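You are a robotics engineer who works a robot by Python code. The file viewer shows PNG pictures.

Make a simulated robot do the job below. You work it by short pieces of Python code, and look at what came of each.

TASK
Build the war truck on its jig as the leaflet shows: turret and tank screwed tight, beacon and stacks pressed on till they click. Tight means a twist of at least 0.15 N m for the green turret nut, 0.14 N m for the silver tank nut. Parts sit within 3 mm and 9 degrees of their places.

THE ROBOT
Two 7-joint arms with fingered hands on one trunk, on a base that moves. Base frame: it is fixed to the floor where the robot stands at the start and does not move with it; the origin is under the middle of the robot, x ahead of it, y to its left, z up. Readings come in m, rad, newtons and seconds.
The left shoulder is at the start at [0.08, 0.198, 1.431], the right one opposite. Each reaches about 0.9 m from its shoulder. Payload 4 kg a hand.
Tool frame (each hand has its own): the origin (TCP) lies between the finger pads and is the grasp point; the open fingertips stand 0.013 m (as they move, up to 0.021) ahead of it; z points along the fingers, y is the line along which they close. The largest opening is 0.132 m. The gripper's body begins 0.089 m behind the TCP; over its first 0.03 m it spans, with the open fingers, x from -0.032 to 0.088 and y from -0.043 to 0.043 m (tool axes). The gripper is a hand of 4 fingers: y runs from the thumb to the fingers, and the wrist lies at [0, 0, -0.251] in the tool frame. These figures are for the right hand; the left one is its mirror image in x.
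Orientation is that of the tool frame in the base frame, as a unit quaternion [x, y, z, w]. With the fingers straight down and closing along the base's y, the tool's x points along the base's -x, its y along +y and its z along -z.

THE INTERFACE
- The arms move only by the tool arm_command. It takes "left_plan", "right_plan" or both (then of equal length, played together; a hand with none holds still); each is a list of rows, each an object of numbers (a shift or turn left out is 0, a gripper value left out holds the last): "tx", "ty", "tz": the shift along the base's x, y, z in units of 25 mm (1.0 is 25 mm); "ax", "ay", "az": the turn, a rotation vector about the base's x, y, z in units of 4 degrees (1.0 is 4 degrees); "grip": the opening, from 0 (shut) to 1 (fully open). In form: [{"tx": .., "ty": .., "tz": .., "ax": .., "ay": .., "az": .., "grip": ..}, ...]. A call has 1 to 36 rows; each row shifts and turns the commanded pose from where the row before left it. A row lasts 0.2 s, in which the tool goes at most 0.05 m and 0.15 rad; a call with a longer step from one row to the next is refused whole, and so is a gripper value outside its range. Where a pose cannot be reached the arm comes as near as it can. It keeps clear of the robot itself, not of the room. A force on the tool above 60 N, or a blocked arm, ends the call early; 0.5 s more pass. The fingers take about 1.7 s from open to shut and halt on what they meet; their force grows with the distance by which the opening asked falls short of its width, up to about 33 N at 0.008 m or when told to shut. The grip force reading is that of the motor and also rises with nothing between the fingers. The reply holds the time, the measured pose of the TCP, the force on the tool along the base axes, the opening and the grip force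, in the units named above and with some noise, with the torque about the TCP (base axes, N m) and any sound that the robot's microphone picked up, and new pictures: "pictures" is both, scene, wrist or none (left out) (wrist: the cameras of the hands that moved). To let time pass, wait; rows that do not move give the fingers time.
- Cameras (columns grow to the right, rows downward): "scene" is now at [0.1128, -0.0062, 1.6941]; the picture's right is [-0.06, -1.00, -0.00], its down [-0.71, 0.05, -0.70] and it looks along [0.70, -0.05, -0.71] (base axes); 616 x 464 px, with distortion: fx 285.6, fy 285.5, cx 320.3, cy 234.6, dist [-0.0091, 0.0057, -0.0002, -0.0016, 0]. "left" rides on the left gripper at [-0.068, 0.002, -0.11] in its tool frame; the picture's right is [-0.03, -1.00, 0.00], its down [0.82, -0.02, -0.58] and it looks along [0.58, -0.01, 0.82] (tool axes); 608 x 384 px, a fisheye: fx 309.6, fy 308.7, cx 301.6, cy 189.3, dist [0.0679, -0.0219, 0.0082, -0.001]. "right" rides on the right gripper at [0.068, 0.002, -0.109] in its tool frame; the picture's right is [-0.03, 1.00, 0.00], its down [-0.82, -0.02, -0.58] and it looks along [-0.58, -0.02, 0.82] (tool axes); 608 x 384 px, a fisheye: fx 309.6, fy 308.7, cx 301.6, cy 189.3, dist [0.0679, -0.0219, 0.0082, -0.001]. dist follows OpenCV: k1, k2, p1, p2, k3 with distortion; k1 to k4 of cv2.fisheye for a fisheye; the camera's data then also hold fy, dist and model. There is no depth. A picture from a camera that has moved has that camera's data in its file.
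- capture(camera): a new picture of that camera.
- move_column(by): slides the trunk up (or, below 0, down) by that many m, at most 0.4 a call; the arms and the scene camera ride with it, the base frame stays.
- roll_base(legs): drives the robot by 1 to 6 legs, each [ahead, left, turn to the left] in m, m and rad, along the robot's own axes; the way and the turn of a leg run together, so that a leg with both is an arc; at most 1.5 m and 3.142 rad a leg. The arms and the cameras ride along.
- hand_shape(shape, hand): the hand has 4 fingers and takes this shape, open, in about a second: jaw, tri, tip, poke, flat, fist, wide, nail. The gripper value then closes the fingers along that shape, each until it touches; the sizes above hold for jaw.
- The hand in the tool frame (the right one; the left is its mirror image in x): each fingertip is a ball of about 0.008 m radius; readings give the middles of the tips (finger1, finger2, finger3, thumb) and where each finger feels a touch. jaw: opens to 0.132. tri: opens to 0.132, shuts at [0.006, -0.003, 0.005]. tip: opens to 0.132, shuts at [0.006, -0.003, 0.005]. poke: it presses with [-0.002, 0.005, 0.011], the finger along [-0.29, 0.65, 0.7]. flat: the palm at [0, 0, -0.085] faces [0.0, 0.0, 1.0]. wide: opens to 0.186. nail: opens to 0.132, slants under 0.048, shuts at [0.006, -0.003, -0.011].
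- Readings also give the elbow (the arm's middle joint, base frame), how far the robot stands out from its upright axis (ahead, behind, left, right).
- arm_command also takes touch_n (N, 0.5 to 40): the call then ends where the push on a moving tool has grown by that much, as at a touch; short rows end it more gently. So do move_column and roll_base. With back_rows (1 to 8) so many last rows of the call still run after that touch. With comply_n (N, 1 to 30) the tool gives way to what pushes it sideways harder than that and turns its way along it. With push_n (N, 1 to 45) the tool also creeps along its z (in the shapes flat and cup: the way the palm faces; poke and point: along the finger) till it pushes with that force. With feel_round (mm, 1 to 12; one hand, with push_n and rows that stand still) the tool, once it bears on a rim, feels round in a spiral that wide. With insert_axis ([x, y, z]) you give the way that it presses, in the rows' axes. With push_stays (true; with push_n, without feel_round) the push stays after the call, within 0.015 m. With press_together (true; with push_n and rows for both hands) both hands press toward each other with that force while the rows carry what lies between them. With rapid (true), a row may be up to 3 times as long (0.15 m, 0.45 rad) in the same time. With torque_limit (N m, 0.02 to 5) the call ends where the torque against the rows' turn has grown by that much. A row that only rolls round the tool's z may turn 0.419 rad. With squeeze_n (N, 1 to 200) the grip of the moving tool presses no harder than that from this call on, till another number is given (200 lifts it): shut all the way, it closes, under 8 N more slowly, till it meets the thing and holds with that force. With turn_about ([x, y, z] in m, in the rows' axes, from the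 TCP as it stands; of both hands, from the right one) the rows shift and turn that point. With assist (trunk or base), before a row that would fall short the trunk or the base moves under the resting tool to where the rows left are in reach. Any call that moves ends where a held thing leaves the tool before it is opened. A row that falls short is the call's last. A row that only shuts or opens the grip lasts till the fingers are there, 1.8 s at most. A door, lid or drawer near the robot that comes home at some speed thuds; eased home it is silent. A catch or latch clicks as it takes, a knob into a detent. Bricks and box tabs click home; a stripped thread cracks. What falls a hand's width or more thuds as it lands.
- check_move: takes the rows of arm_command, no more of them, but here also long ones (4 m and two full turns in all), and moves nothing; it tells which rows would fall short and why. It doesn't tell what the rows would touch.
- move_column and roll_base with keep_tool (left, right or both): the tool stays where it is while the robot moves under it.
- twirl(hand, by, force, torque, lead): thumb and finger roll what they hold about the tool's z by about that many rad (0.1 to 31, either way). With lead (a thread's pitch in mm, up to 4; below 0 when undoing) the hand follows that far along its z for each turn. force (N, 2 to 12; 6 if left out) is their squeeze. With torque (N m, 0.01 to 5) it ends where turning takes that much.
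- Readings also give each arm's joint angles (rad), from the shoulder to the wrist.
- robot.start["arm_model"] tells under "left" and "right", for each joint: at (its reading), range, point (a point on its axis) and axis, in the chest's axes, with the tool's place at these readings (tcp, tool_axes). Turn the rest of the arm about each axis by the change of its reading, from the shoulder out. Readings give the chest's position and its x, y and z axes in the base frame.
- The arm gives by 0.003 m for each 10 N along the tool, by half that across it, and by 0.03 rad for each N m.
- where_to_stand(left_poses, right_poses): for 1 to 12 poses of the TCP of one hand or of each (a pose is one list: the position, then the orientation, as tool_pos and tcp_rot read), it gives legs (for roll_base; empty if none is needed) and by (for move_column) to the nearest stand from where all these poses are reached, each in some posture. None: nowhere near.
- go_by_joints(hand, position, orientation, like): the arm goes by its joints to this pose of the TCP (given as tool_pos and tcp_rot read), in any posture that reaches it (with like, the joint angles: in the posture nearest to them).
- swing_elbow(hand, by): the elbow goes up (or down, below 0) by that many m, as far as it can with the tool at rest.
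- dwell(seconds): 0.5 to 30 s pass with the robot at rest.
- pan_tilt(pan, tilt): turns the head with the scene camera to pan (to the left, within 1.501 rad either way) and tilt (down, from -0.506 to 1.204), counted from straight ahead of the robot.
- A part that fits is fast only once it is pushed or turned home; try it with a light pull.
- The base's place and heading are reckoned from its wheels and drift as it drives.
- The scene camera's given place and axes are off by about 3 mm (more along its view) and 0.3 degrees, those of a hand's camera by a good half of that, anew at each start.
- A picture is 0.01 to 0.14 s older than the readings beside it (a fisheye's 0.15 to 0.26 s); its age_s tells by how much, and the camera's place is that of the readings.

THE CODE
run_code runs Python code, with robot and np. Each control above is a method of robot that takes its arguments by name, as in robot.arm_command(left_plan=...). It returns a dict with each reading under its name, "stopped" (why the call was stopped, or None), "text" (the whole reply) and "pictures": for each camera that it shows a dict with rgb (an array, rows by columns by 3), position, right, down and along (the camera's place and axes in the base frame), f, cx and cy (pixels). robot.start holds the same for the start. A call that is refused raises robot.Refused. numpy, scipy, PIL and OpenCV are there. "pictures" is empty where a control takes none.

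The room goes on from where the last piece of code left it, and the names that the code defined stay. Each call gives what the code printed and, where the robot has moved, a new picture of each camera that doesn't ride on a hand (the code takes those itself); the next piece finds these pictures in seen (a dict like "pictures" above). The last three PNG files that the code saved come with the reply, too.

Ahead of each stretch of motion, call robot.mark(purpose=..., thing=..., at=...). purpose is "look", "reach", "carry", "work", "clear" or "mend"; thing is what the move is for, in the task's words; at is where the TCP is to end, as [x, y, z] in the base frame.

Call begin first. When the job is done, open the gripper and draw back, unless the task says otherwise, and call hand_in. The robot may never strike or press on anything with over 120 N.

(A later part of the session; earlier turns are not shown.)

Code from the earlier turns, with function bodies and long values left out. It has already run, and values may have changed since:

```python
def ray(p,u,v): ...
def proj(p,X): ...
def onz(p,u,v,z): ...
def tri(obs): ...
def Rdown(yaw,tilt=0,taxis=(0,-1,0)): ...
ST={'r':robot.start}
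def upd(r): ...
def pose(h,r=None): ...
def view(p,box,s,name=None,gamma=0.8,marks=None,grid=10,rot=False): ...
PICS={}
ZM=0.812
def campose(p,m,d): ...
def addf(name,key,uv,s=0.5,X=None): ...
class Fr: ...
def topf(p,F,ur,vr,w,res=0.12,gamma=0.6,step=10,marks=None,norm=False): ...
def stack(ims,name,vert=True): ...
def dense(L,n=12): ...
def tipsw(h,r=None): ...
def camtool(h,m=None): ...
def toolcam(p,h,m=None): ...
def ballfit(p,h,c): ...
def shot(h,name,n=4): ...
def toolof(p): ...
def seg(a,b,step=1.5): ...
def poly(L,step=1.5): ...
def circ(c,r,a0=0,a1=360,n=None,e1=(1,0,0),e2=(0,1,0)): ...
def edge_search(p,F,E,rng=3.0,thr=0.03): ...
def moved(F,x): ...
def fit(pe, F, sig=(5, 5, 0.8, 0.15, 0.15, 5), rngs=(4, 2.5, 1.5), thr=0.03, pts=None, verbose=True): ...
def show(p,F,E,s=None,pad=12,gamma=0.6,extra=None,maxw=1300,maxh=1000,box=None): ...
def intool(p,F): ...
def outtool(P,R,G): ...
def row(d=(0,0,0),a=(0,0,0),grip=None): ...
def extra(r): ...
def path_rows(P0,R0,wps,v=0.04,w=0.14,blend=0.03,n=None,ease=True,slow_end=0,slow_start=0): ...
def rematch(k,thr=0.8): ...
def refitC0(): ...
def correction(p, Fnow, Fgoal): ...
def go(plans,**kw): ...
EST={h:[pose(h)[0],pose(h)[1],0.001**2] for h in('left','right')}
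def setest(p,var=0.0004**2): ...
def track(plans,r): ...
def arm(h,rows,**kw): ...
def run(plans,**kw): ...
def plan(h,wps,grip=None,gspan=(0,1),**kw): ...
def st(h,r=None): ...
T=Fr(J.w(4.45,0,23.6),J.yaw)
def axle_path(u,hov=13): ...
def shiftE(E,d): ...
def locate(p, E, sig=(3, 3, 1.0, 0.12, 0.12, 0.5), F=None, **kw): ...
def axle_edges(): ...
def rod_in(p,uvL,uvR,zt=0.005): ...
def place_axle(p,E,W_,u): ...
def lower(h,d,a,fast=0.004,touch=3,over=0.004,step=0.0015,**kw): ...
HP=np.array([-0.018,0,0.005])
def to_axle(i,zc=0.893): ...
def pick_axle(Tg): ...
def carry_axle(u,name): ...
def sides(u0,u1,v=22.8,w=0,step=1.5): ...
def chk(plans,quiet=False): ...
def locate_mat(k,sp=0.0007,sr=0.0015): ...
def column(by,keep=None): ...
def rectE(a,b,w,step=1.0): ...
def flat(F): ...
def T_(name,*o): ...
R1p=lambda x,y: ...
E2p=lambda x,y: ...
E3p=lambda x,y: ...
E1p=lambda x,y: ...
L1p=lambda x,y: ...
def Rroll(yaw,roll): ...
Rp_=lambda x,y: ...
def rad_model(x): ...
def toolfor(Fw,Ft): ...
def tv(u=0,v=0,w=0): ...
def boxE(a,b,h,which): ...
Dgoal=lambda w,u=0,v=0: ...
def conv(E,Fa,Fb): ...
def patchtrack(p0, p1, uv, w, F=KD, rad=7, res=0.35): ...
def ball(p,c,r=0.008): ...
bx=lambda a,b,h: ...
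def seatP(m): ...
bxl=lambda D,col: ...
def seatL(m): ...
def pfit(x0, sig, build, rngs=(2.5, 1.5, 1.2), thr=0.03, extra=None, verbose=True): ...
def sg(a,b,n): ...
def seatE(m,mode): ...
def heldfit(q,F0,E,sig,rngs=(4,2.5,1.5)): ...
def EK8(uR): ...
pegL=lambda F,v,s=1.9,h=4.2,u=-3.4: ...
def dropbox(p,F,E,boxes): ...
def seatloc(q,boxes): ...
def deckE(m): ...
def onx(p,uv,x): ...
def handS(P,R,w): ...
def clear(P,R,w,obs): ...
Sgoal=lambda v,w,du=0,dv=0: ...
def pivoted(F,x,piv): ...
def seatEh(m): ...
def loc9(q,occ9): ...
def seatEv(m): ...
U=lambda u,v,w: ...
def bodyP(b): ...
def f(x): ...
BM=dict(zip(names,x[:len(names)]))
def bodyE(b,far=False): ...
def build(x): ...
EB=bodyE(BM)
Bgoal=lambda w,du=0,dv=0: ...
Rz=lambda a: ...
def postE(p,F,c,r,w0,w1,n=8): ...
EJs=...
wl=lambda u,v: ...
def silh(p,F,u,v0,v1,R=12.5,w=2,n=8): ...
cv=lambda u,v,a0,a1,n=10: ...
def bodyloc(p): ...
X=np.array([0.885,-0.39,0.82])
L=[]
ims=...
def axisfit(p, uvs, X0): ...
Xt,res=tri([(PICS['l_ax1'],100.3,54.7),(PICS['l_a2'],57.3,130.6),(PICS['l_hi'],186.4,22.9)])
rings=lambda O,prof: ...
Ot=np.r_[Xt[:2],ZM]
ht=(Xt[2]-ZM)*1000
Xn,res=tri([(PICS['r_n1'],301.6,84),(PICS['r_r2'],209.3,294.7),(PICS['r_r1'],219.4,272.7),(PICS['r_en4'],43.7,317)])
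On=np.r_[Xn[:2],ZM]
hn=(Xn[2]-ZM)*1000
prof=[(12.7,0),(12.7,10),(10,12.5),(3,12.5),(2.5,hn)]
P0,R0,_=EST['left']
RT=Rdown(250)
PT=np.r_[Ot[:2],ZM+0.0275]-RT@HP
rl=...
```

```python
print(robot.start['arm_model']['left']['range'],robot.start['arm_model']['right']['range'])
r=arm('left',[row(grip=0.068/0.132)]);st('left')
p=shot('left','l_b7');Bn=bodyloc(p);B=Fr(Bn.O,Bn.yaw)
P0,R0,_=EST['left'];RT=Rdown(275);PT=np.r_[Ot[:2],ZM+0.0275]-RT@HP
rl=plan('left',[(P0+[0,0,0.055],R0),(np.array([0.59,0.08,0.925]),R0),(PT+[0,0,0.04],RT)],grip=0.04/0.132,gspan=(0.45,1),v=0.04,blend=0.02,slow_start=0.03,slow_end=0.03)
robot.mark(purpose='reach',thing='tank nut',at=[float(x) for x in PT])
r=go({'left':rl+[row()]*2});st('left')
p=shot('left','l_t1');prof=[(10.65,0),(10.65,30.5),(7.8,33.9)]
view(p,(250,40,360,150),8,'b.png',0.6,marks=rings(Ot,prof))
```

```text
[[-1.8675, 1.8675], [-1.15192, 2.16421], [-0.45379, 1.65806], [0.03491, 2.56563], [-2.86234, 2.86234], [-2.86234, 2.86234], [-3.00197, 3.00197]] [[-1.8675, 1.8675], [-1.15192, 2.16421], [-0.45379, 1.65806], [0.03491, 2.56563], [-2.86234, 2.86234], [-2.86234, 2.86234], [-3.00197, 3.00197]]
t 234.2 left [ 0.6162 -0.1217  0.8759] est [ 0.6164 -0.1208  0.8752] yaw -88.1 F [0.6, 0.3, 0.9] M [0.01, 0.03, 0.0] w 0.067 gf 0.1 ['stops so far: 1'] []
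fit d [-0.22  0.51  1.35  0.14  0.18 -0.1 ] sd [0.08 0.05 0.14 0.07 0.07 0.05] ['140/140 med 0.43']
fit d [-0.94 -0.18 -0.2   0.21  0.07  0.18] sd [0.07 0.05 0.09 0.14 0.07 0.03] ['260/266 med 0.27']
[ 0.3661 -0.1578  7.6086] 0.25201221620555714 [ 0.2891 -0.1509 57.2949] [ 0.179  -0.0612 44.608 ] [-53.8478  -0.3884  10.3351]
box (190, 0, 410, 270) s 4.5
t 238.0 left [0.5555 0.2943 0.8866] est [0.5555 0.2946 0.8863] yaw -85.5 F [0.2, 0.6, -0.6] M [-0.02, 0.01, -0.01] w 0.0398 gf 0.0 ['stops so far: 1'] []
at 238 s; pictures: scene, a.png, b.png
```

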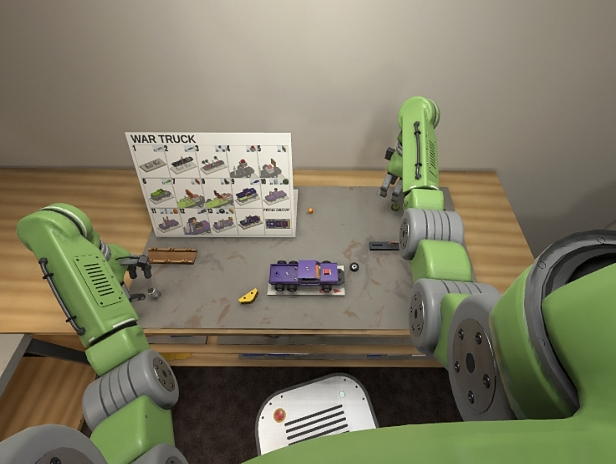

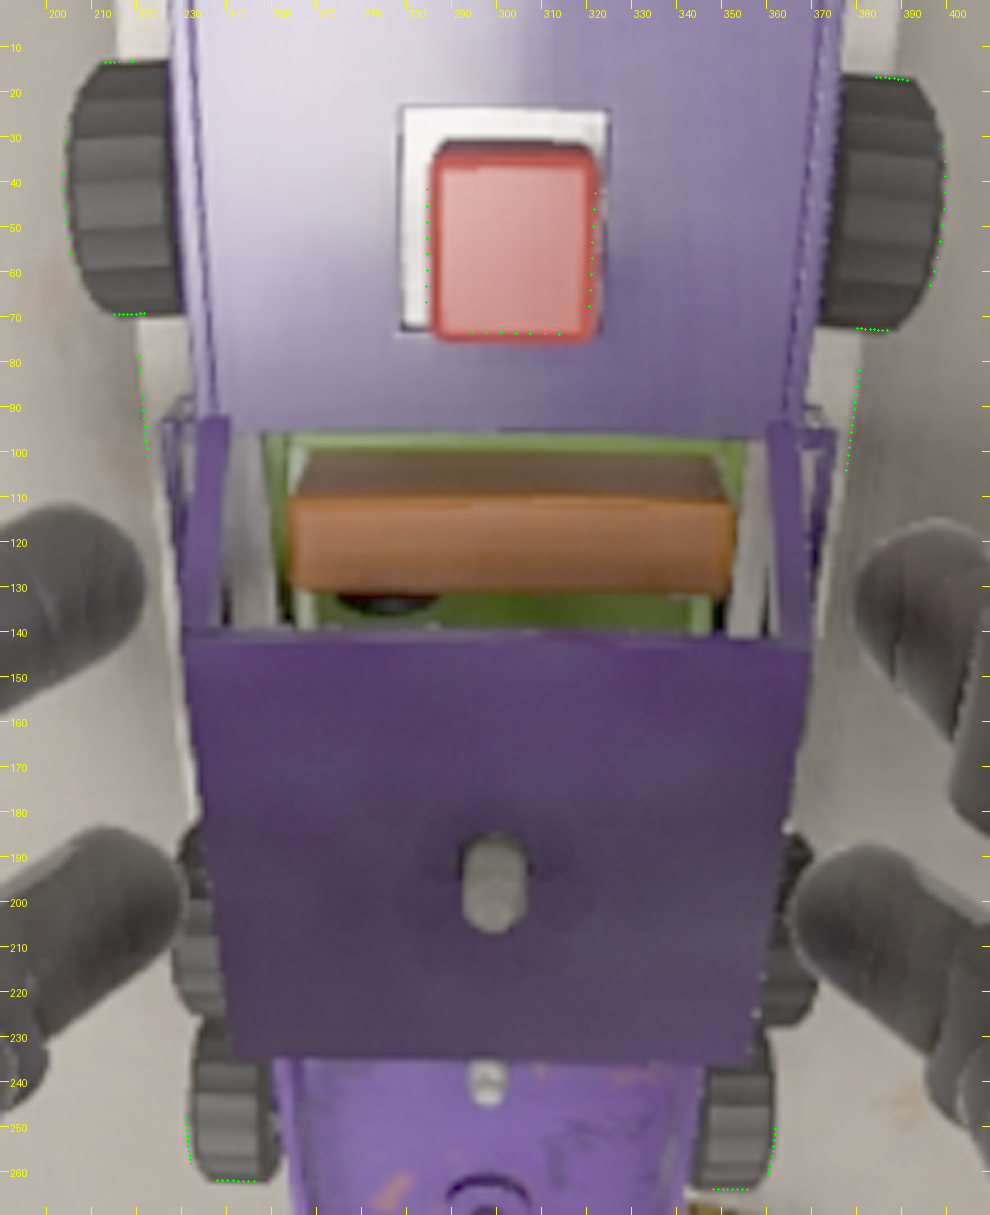

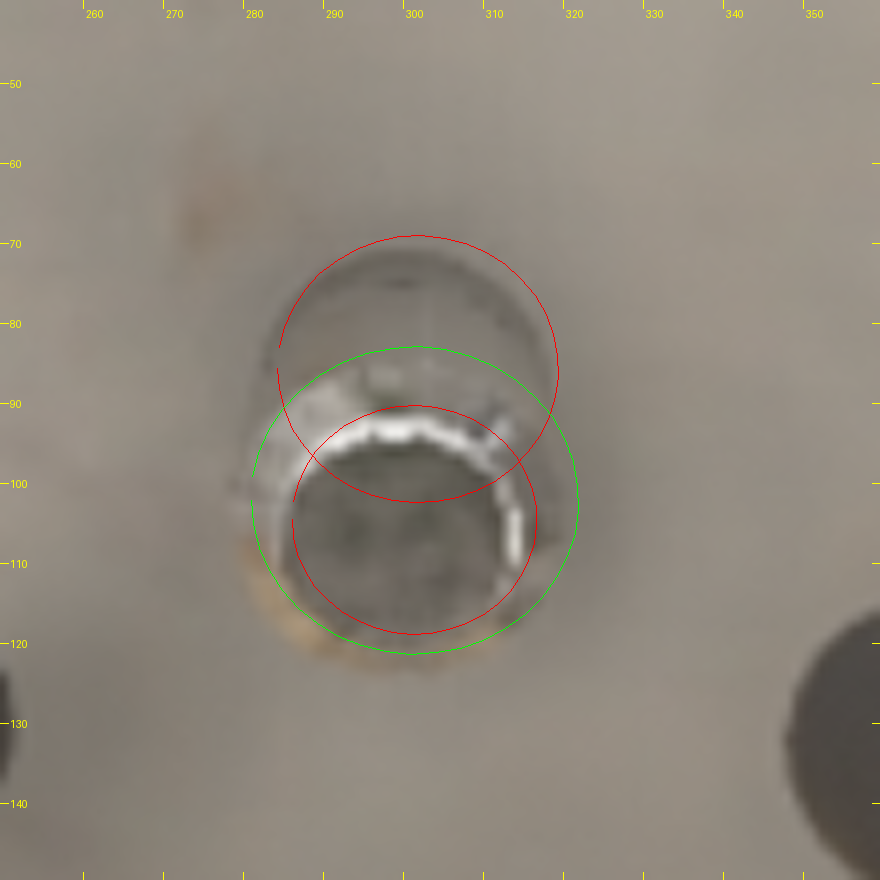

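```python
p=PICS['l_t1'];setest(p);Ot2=np.r_[onz(p,299.4,107.0,ZM+0.0339)[:2],ZM];print(Ot2-Ot)
RT=EST['left'][1];PT=Ot2+[0,0,0.0275]-RT@(HP+[0,0.0008,0])
rl=plan('left',[(PT,RT)],v=0.012,grip=0.032/0.132)
r=arm('left',rl+[row()]*2);st('left')
p=shot('left','l_t2');print(p['tips'])
view(p,(240,70,360,180),8,'a.png',0.6,marks=rings(Ot2,prof))
```

```text
[0.0009 0.0013 0.    ]
t 239.7 left [0.5558 0.2969 0.845 ] est [0.5556 0.2969 0.8453] yaw -85.5 F [0.8, -0.7, 0.9] M [0.04, 0.01, -0.02] w 0.0324 gf 0.1 ['stops so far: 1'] []
[[-0.0184  0.0233  0.005 ]
 [ 0.0179  0.023   0.0056]
 [ 0.0179 -0.0237  0.0049]
 [-0.0186 -0.0226  0.005 ]]
at 240 s; pictures: scene, a.png
```

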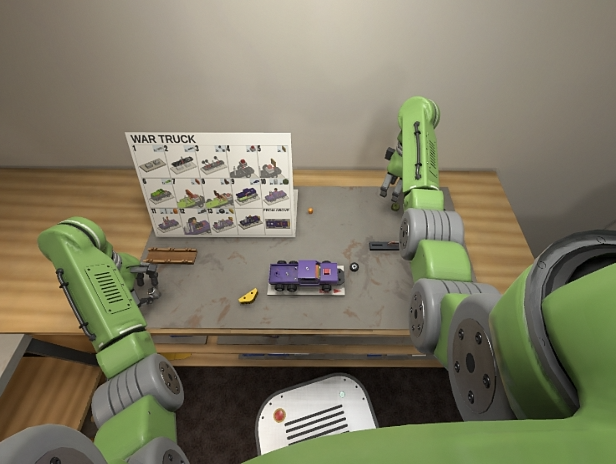

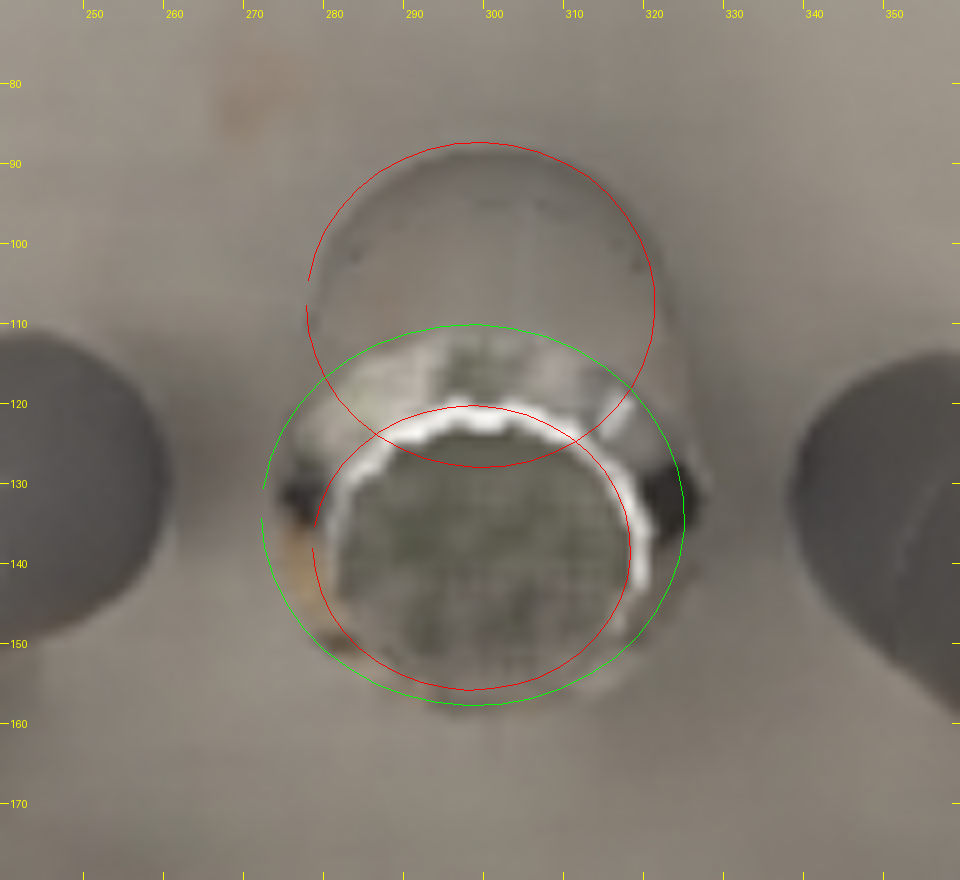

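```python
p=PICS['l_t2'];P,R=toolof(p);X=onz(p,300.4,138.5,ZM+0.0339);print(R.T@(X-P)*1000)
e=R.T@(X-P)-np.array([-0.0182,0.0005,0]);e[2]=0;print(e*1000)
r=arm('left',[row(R@e,grip=0.024/0.132),row(grip=0.008/0.132),row()],squeeze_n=7);st('left')
p=shot('left','l_t3');print(p['tips'])
view(p,(230,70,370,230),6,'a.png',0.6)
```

```text
[-17.8965   0.1376  -1.4945]
[ 0.3035 -0.3624  0.    ]
t 241.4 left [0.5562 0.2982 0.8443] est [0.5554 0.2973 0.8451] yaw -85.5 F [-0.4, -0.1, 0.0] M [-0.02, -0.04, 0.03] w 0.0153 gf 7.0 ['stops so far: 1'] [('left_touch', [[-0.0194, 0.0111, 0.005], None, None, [-0.0181, -0.0113, 0.0056]])]
[[-0.0187  0.0171  0.0049]
 [ 0.0181  0.0091  0.002 ]
 [ 0.0178 -0.0068  0.0018]
 [-0.018  -0.0168  0.0053]]
at 241 s; pictures: scene, a.png
```

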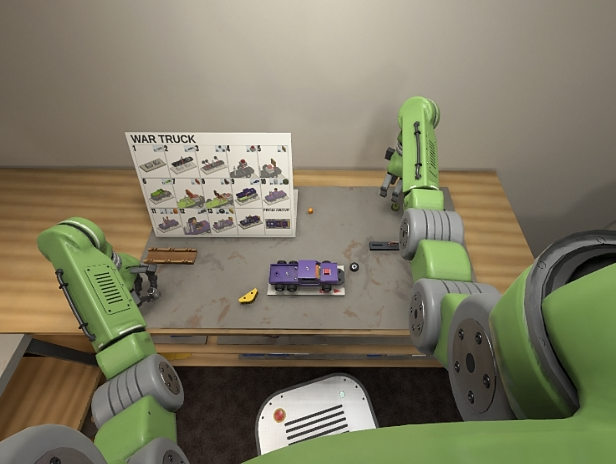

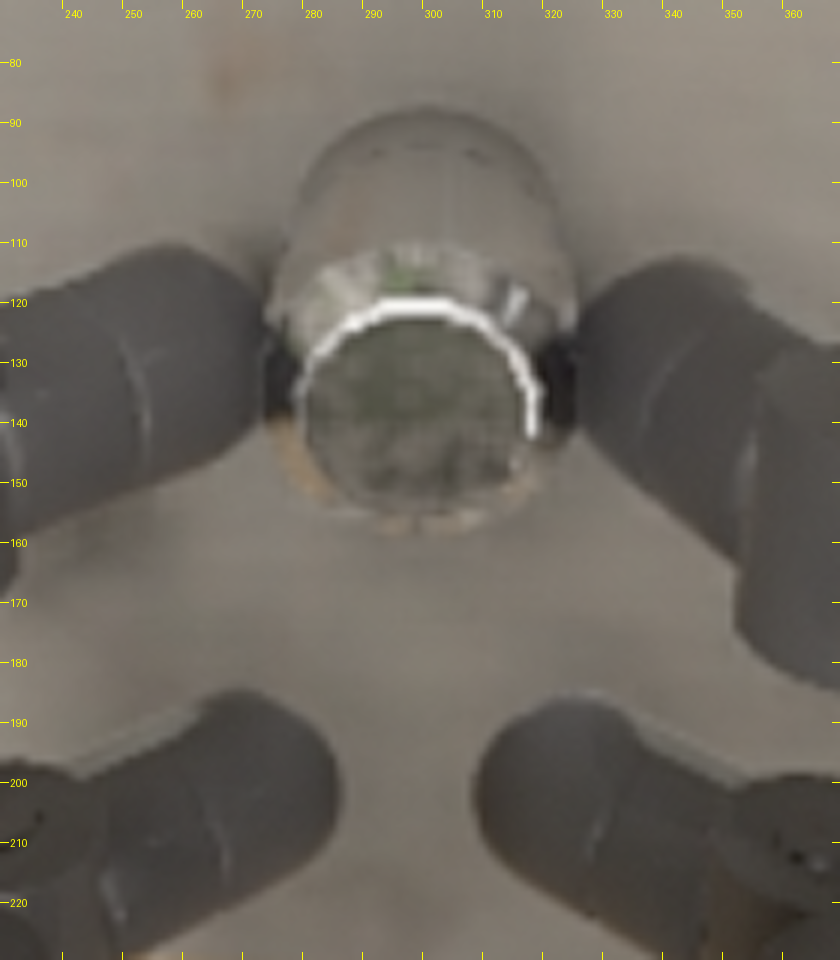

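```python
p=PICS['l_t3'];P,R=toolof(p)
def tankE(p,F):
    d=F.l(p['position'])[:2];a=np.degrees(np.arctan2(d[1],d[0]))
    return np.vstack([circ((0,0,0),10.65,a-80,a+80,n=40),postE(p,F,(0,0),10.65,3,17,8),circ((0,0,30.5),10.65,a+130,a+230,n=20)])
Fk=Fr(np.r_[onz(p,299.3,137.8,ZM+0.0339)[:2],ZM],T.yaw);Fk=fit([(p,tankE(p,Fk))],Fk,sig=(1,1,0.5,0.5,0.5,0.01),rngs=(2.5,1.5),thr=0.015);Ft=intool(p,Fk);print(Ft.O*1000)
show(p,Fk,tankE(p,Fk),box=(260,75,340,170),s=8).save('b.png')
P0,R0,_=EST['left'];Rg=Rdown(272.2);Pg=T.w(-54.1,0,24.5)-Rg@Ft.O
rl=plan('left',[(P0+[0,0,0.04],R0),(np.array([0.585,0.15,0.92]),R0),(Pg+[0,0.02,0.02],Rg),(Pg,Rg)],v=0.04,blend=0.02,slow_start=0.02,slow_end=0.04)
robot.mark(purpose='carry',thing='tank nut',at=[float(x) for x in Pg-[0,0,0.008]])
r=go({'left':rl+[row()]*2});st('left')
p=shot('left','l_t4');Fk=outtool(*toolof(p),Ft)
show(p,B,EB,box=(190,0,410,240),s=5,gamma=0.5,extra=[(Fk.w(tankE(p,Fk)[:,:3]),(255,0,0)),(T.w(EJs[:,:3]),(0,0,255))]).save('a.png')
```

```text
fit d [-0.31 -0.23 -0.39  0.25  1.13 -0.  ] sd [0.15 0.08 0.42 0.41 0.36 0.01] ['75/76 med 0.44']
[-18.1763   0.1636  32.4759]
box (260, 75, 340, 170) s 8.0
t 245.2 left [ 0.614  -0.0504  0.9039] est [ 0.614  -0.0507  0.9036] yaw -87.6 F [0.1, -0.3, -0.5] M [0.01, -0.03, 0.02] w 0.0147 gf 6.8 ['stops so far: 1'] [('left_touch', [[-0.0189, 0.0106, 0.0046], None, None, [-0.018, -0.0108, 0.005]])]
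box (190, 0, 410, 240) s 5.0
at 245 s; pictures: scene, b.png, a.png
```

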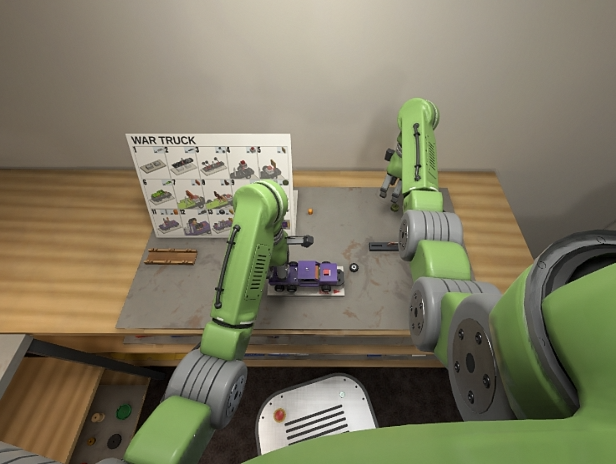

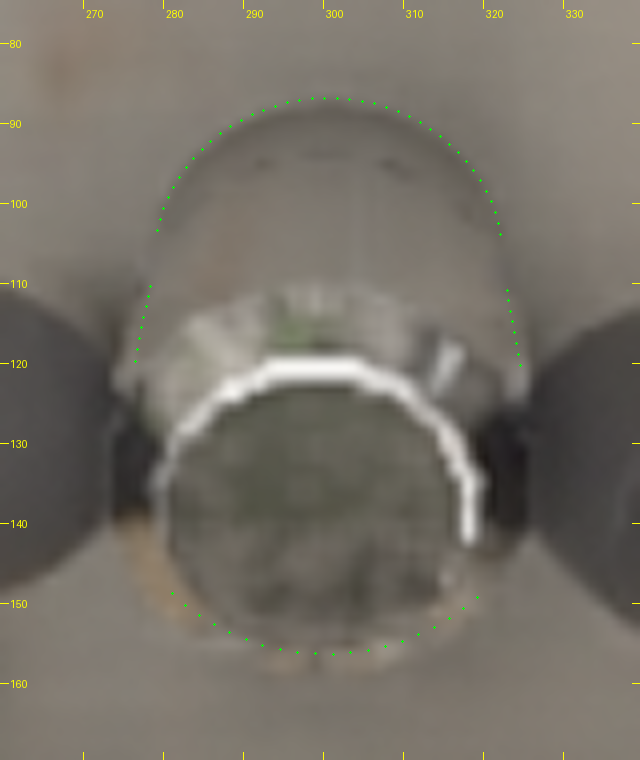

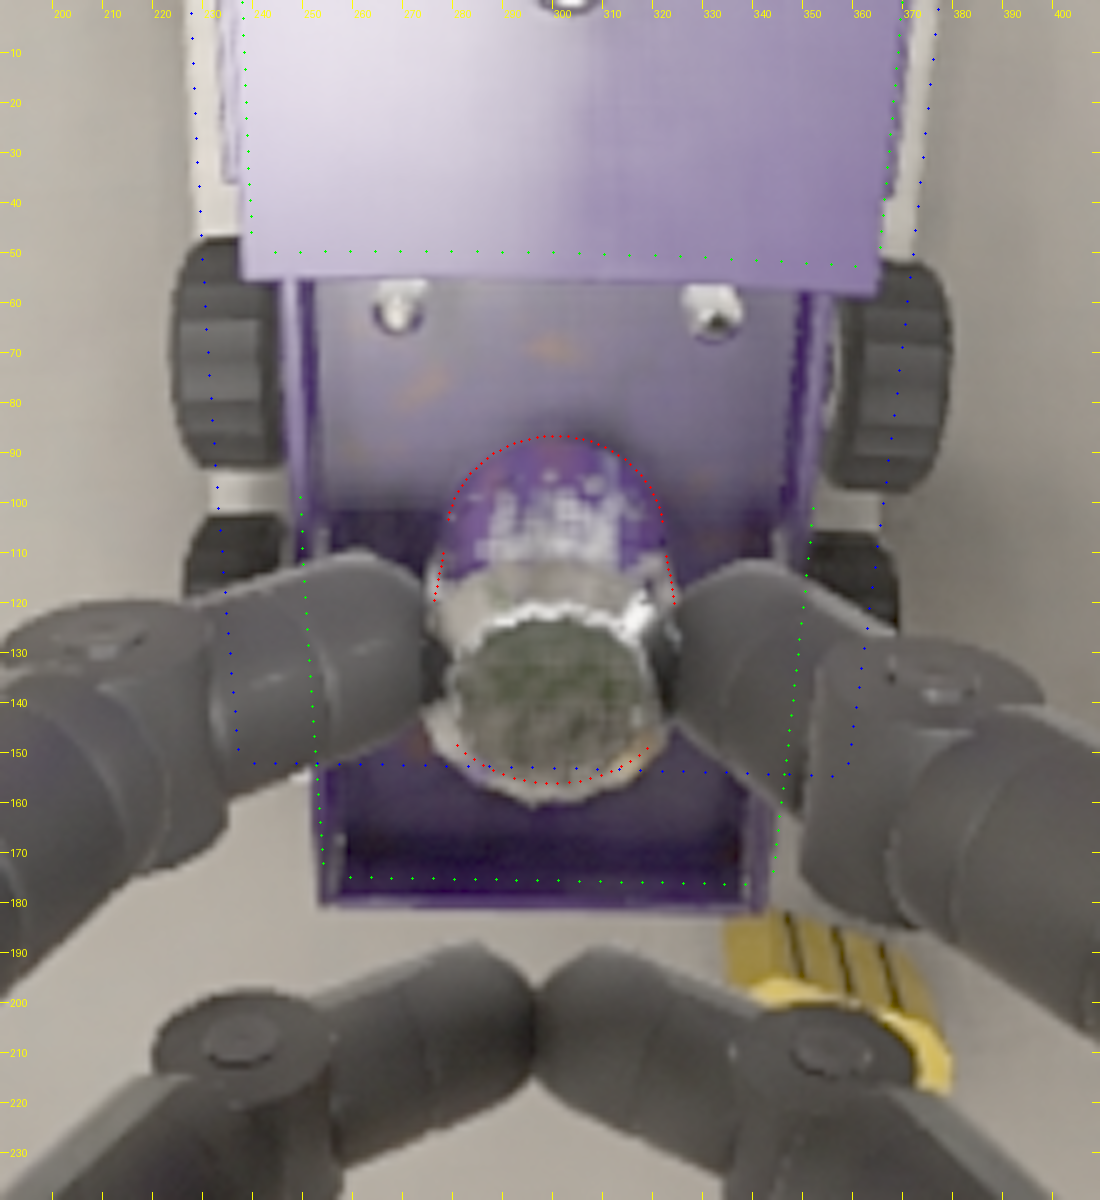

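```python
b=BM
EBr=np.vstack([sg((b['rr'],-23,b['hR']),(b['rr'],23,b['hR']),30),sg((b['uT'],-24,b['hT']),(b['uT'],24,b['hT']),30)]+[sg((-22.5,s*b['rw'],b['hR']),(-18,s*b['rw'],b['hR']),8) for s in(1,-1)]+[sg((-86,s*b['hw'],b['hT']),(-97,s*b['hw'],b['hT']),12) for s in(1,-1)]+[sg((-35,s*b['hw'],b['hT']),(-50,s*b['hw'],b['hT']),12) for s in(1,-1)])
EJr=conv(np.vstack([sg((-5,s*43.6,-23.6),(-26,s*43.6,-23.6),16) for s in(1,-1)]),T,B)
def rearloc(p,E=None,rngs=(7,3,1.5)):
    E=np.vstack([EBr,EJr]) if E is None else E
    locate(p,E,F=B,sig=(3,3,1.2,0.1,0.1,0.3),rngs=rngs);return E
p=PICS['l_t4'];E=rearloc(p)
def tankE(p,F):
    d=F.l(p['position'])[:2];a=np.degrees(np.arctan2(d[1],d[0]))
    return np.vstack([circ((0,0,0),10.5,a-80,a+80,n=40),postE(p,F,(0,0),10.8,8,22,8),circ((0,0,30.8),10.9,a+120,a+240,n=30)])
Fk=outtool(*toolof(p),Ft);Fk=fit([(p,tankE(p,Fk))],moved(Fk,np.array([-0.6,0,0,0,0,0])),sig=(1,1,0.2,1,2,0.01),rngs=(2.5,1.5),thr=0.03);Ft=intool(p,Fk);print(Ft.O*1000,T.l(Fk.O),np.degrees(Fk.R[2]),B.l(Fk.O))
show(p,B,E,box=(215,0,385,195),s=6,gamma=0.5,extra=[(Fk.w(tankE(p,Fk)[:,:3]),(255,0,0)),(T.w(circ((0,0,50),2.5)[:,:3]),(0,0,255))]).save('a.png')
```

```text
fit d [-1.75  0.43  2.31  0.03  0.22 -0.19] sd [0.1  0.07 0.22 0.07 0.09 0.07] ['156/156 med 0.40']
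fit d [ 0.46  0.45  0.03  0.39 -2.16  0.  ] sd [0.11 0.12 0.2  0.36 0.35 0.01] ['86/86 med 0.30']
[-18.06     0.6195  32.4435] [-53.3659  -0.3899  23.6857] [ 1.3829  0.0721 57.279 ] [-53.7325   0.0043  16.077 ]
box (215, 0, 385, 195) s 6.0
at 245 s; pictures: a.png
```

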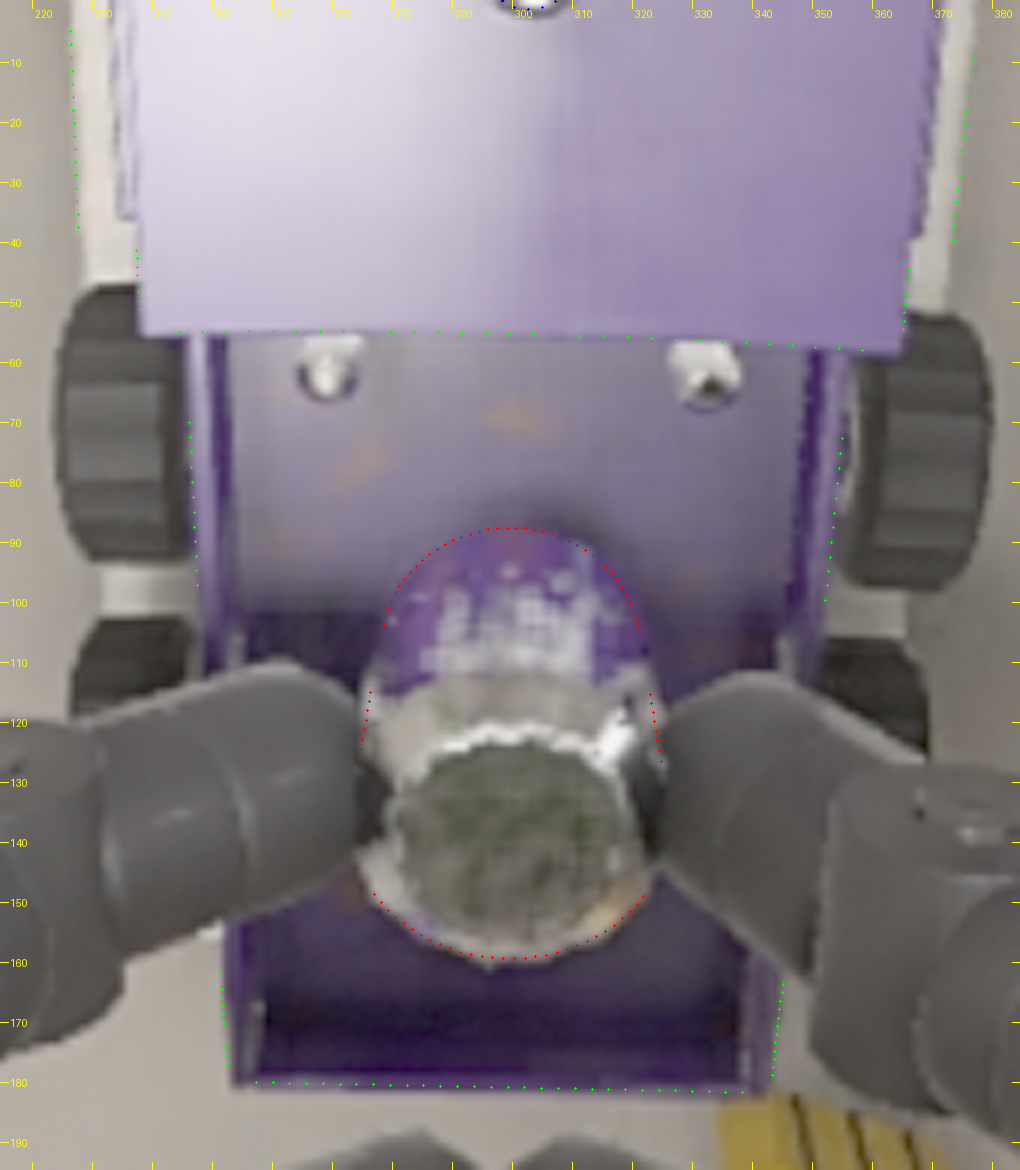

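```python
d=T.R@np.array([-0.5,0.35,0])/1000
r=arm('left',[row(d+[0,0,-0.001])]+[row((0,0,-0.0012))]*10+[row()]*2,touch_n=2.5);st('left')
p=shot('left','l_t5')
def tankloc(p,E=None):
    E=rearloc(p,E);Fk=outtool(*toolof(p),Ft);Fk=fit([(p,tankE(p,Fk))],Fk,sig=(1,1,0.2,1,2,0.01),rngs=(2.5,1.5),thr=0.03);print('tank',T.l(Fk.O),np.degrees(Fk.R[2]))
    show(p,B,E,box=(205,0,395,210),s=5.5,gamma=0.5,extra=[(Fk.w(tankE(p,Fk)[:,:3]),(255,0,0)),(T.w(circ((0,0,50),2.5)[:,:3]),(0,0,255))]).save('a.png');return Fk
Fk=tankloc(p)
```

```text
t 247.7 left [ 0.6136 -0.0495  0.8941] est [ 0.6136 -0.0495  0.8941] yaw -87.6 F [1.0, -1.6, 0.0] M [-0.04, 0.0, 0.0] w 0.0146 gf 7.0 ['stops so far: 1', "stopped in row 10 (left hand): the force on the tool changed by as much as was asked; the commanded pose now lies on the row's line, as far along as the tool got"] [('left_touch', [[-0.0188, 0.0108, 0.0048], None, None, [-0.0184, -0.0115, 0.0052]])]
fit d [-1.63  0.07  0.74 -0.04  0.01 -0.26] sd [0.09 0.07 0.2  0.07 0.08 0.07] ['153/156 med 0.33']
fit d [ 0.23 -0.11  0.01 -0.14 -0.45 -0.  ] sd [0.1  0.11 0.2  0.33 0.32 0.01] ['85/86 med 0.27']
tank [-54.4426  -0.3678  15.3981] [ 1.5948 -0.039  57.2736]
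box (205, 0, 395, 210) s 5.5
at 248 s; pictures: scene, a.png
```

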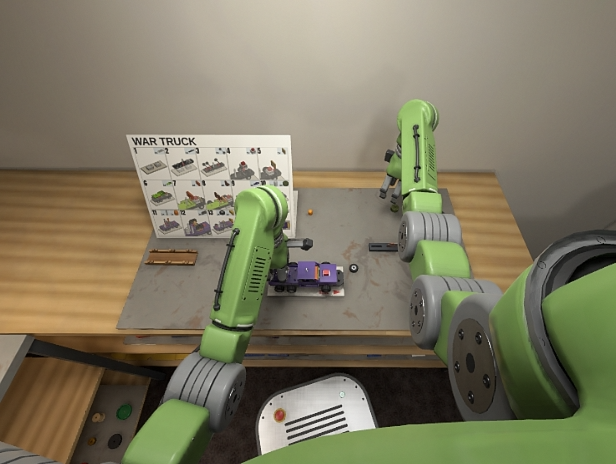

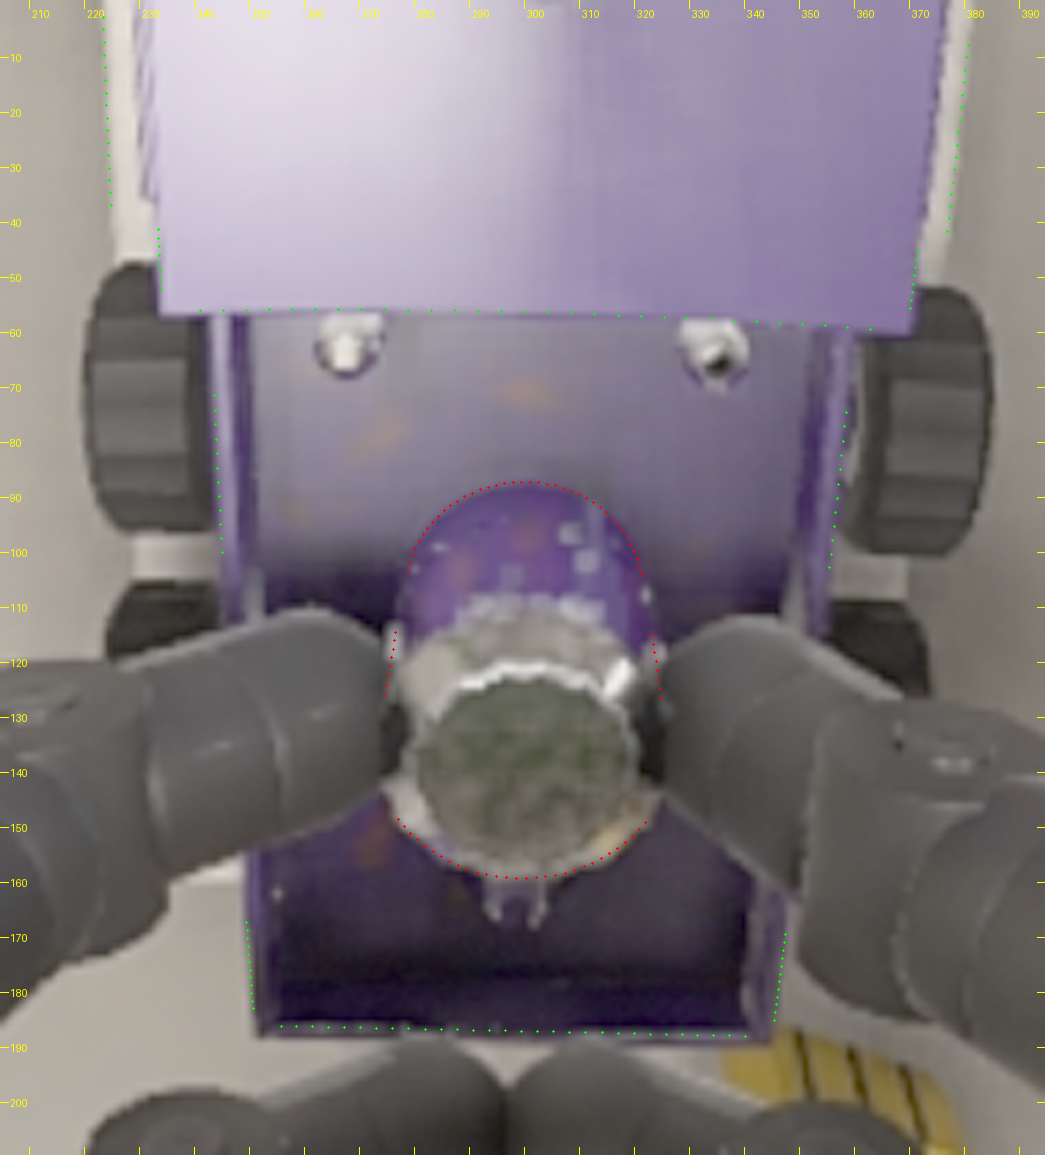

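```python
robot.mark(purpose='work',thing='tank nut',at=[float(x) for x in ST['r']['left_tool_pos']])
r=upd(robot.twirl(hand='left',by=0.25,force=5));print(r['text'])
p=shot('left','l_t6');print(p['tips']);Fk=tankloc(p)
```

```text
time: 253.2
left_tool_pos: [0.6145, -0.0498, 0.8937]
left_tcp_rot: [0.776, 0.631, -0.001, -0.003]
left_wrist_force: [1.9, -0.4, -0.8]
left_mean force: [0.93, -0.19, 0.35]
left_moment: [0.0, 0.01, -0.02]
left_gripper_width: 0.0213
left_grip_force: 0.0
left_shape: tip
left_fingertips: [[-0.0179, 0.021, 0.005], [0.0182, 0.0171, 0.0058], [0.019, -0.0188, 0.0056], [-0.0185, -0.0177, 0.005]]
left_touch: [[-0.0191, 0.0137, 0.0057], -, -, -]
left_joint angles: [-0.524, -0.145, 0.902, 1.264, 1.97, 2.721, 1.97]
left_elbow: [0.3275, 0.0086, 1.0458]
right_tool_pos: [0.8944, -0.3725, 0.8888]
right_tcp_rot: [-0.5, 0.866, 0.001, 0.001]
right_wrist_force: [-0.4, -1.6, -0.5]
right_mean force: [0.17, 0.17, 0.11]
right_moment: [0.01, 0.02, 0.0]
right_gripper_width: 0.0455
right_grip_force: 0.0
right_shape: jaw
right_fingertips: [[0.0184, 0.0311, 0.0055], [-0.0182, 0.0301, 0.0041], [-0.0186, -0.0317, 0.0049], [0.0194, -0.0302, 0.0056]]
right_joint angles: [0.372, 0.546, 0.475, 0.778, 0.815, -2.257, -1.855]
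right_elbow: [0.5837, -0.3571, 1.1101]
trunk travel left (down, up): [-0.722, 0.118]
robot x, y, heading: [0.1976, -0.1812, 0.314]
stands out: [0.664, 0.275, 0.289, 0.469]
chest position: [0.2022, -0.1818, 1.3104]
chest axes: [[0.9492, 0.3146, -0.0028], [-0.3146, 0.9492, 0.0012], [0.003, -0.0003, 1.0]]
head pan, tilt: [-0.281, 1.0]
stops so far: 1
fingers rolled: 0.244
strokes: 1
[[-0.0179  0.021   0.005 ]
 [ 0.0182  0.0171  0.0058]
 [ 0.019  -0.0188  0.0056]
 [-0.0185 -0.0177  0.005 ]]
fit d [-1.5   1.08 -0.04 -0.01 -0.    0.16] sd [0.09 0.08 0.21 0.08 0.08 0.1 ] ['130/156 med 0.40']
fit d [0.22 0.43 0.02 1.06 0.57 0.  ] sd [0.13 0.11 0.2  0.45 0.44 0.01] ['83/86 med 0.69']
tank [-54.3896  -3.6609  15.8751] [ 0.6129  1.0157 57.2835]
box (205, 0, 395, 210) s 5.5
at 253 s; pictures: scene, a.png
```

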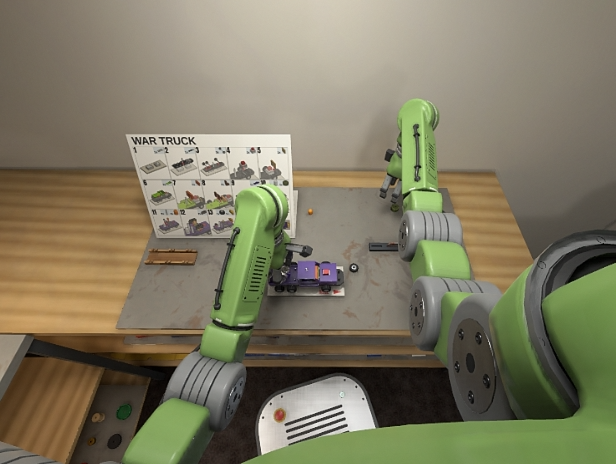

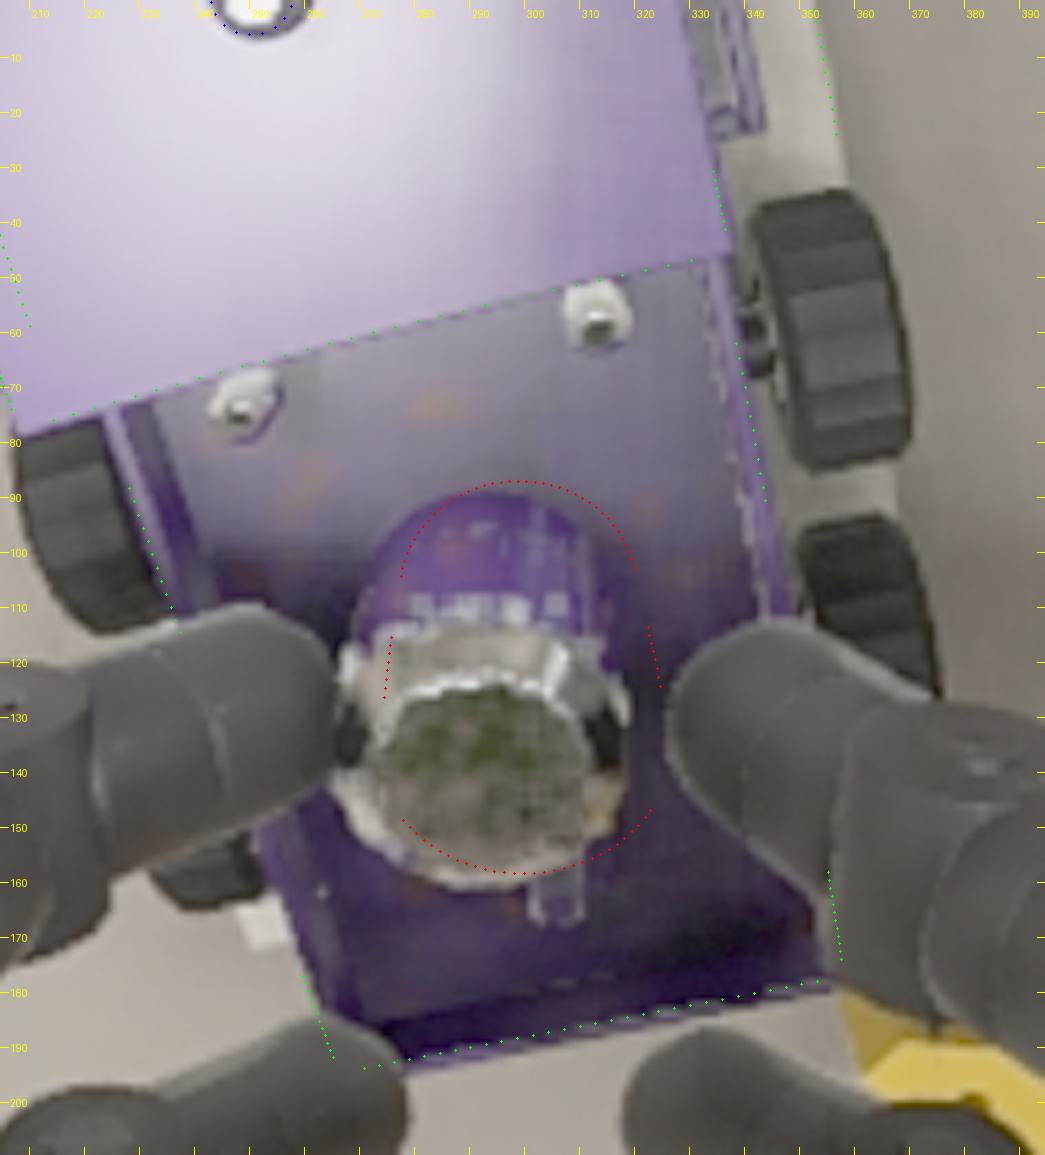

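```python
def handS(P,R,w,h='left',widle=None):
    out=[];xs=-18 if h=='left' else 18
    for x in(xs,-xs):
        ww=w if (x==xs or widle is None) else widle
        t=8+ww*500;s=(t-10)/40
        for g in(1,-1):
            if x==xs and g<0: J_=np.array([(t,5,8),(t+8-9*s,-19-2*s,10),(31+19*s,-49-6*s,12),(35,-90,14)])
            else: J_=np.array([(t,5,8),(t+15-9*s,-15.5-3.5*s,10),(39+17*s,-43-8*s,12),(35,-90,14)])
            for a,b in zip(J_[:-1],J_[1:]):
                for k in np.linspace(0,1,10): c=a+k*(b-a);out.append((x,g*c[0],c[1],c[2]))
    out=np.array(out);return P+out[:,:3]@R.T/1000,out[:,3]
def clear(P,R,w,obs,h='left',widle=None):
    C,rad=handS(P,R,w,h,widle);res={}
    for nm,o in obs.items():
        L=o[0].l(C)
        if o[1]=='cv':
            _,_,(u,w_),r_,(v0,v1)=o;d=np.hypot(np.maximum(0,np.hypot(L[:,0]-u,L[:,2]-w_)-r_),np.maximum(0,np.maximum(v0-L[:,1],L[:,1]-v1)))
        elif o[1]=='cw':
            _,_,(u,v),r_,(w0,w1)=o;d=np.hypot(np.maximum(0,np.hypot(L[:,0]-u,L[:,1]-v)-r_),np.maximum(0,np.maximum(w0-L[:,2],L[:,2]-w1)))
        else: d=np.linalg.norm(np.maximum(0,np.maximum(np.array(o[1])-L,L-np.array(o[2]))),axis=1)
        res[nm]=round(float((d-rad).min()),1)
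    return res
OC={'cab':(B,(-23.8,-25,0),(21.7,25,37.2)),'post':(T,'cw',(0,0),2.5,(0,50))}
for hh in(39.5,43):
  for ps in(310,290,250,230,220,210,200,190,180,170,160,150):
    R_=Rdown(ps);P_=T.w(-54.1,0,hh)-R_@HP;print(hh,ps,clear(P_,R_,0.017,OC,widle=0)['cab'],clear(P_,R_,0.027,OC)['cab'],end=' | ')
  print()
```

```text
39.5 310 10.7 8.0 | 39.5 290 16.5 15.1 | 39.5 250 13.3 11.9 | 39.5 230 6.7 4.2 | 39.5 220 4.2 1.3 | 39.5 210 2.2 -0.9 | 39.5 200 0.9 -2.4 | 39.5 190 0.3 -3.1 | 39.5 180 0.1 -3.3 | 39.5 170 0.5 -3.3 | 39.5 160 -3.2 -8.4 | 39.5 150 -7.2 -8.4 | 
43 310 11.6 8.8 | 43 290 17.1 15.7 | 43 250 14.4 12.9 | 43 230 8.3 5.7 | 43 220 6.0 3.0 | 43 210 4.2 0.9 | 43 200 3.0 -0.5 | 43 190 2.4 -1.2 | 43 180 2.2 -1.4 | 43 170 2.6 -2.6 | 43 160 -0.9 -7.6 | 43 150 -5.2 -8.0 |
at 253 s; pictures: none, as the robot has not moved
```

```python
p=PICS['l_t6'];P,R=toolof(p)
Fk=Fr(T.w(-54.2,0,15.2),T.yaw);Fk=fit([(p,tankE(p,Fk))],Fk,sig=(1,1,0.3,1,1,0.01),rngs=(3,1.5),thr=0.03);print(T.l(Fk.O),np.degrees(Fk.R[2]),R.T@(Fk.w(0,0,28)-P)*1000)
NP={'left':np.array([-0.0181,0.0003,0.005]),'right':np.array([0.0181,0.0005,0.005])}
def yawof(R): return np.degrees(np.arctan2(-R[0,1],R[1,1]))
def orbit(h,ang,n=None,shift=(0,0,0),grip=None,ease=True,step=8.3):
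    # rows that turn the tool about the vertical axis through its pinch point; to be given with turn_about
    n=n or int(np.ceil(abs(ang)/step+(1 if ease else 0)));w=np.ones(n)
    if ease and n>2: w[0]=w[-1]=0.5
    w/=w.sum();s=np.zeros(n);s[:min(3,n)]=1/min(3,n)
    return [row(np.array(shift)*s[i],(0,0,ang*w[i]),grip) for i in range(n)]
def about(h): R=pose(h)[1];v=R@NP[h];return [float(v[0]),float(v[1]),0.]
def armT(h,rows,**kw):
    r=upd(robot.arm_command(**{h+'_plan':rows},turn_about=about(h),**kw));P,R=pose(h);EST[h]=[P,R,0.001**2];return r
sh=Fk.w(0,0,28.3)-(P+R@NP['left']);print(sh*1000)
ang=308-(yawof(pose('left')[1])%360);print(ang)
r=armT('left',orbit('left',ang,shift=sh,grip=0.028/0.132)+[row()]*2);st('left');print(r['left_joint angles'])
p=shot('left','l_t7')
Fk0=Fr(T.w(-54.2,0,15.2),T.yaw)
show(p,B,EBr,box=(180,0,420,230),s=4.5,gamma=0.5,extra=[(Fk0.w(tankE(p,Fk0)[:,:3]),(255,0,0)),(T.w(circ((0,0,50),2.5)[:,:3]),(0,0,255))]).save('a.png')
```

```text
fit d [-0.35 -0.24  0.17  0.26 -1.69 -0.  ] sd [0.11 0.13 0.29 0.38 0.36 0.01] ['86/86 med 0.33']
[-54.5484  -0.2385  15.3663] [ 1.6896  0.2614 57.2703] [-16.4744   3.8301   4.9286]
[3.7889 0.8677 0.353 ]
49.76744316471502
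t 255.3 left [ 0.6021 -0.0542  0.8951] est [ 0.6021 -0.0542  0.8951] yaw -52.1 F [0.2, 0.3, 0.3] M [-0.01, 0.01, 0.01] w 0.0268 gf 0.0 ['stops so far: 1'] []
[-0.538, -0.127, 0.785, 1.395, 1.873, 2.827, 2.754]
box (180, 0, 420, 230) s 4.5
at 255 s; pictures: scene, a.png
```

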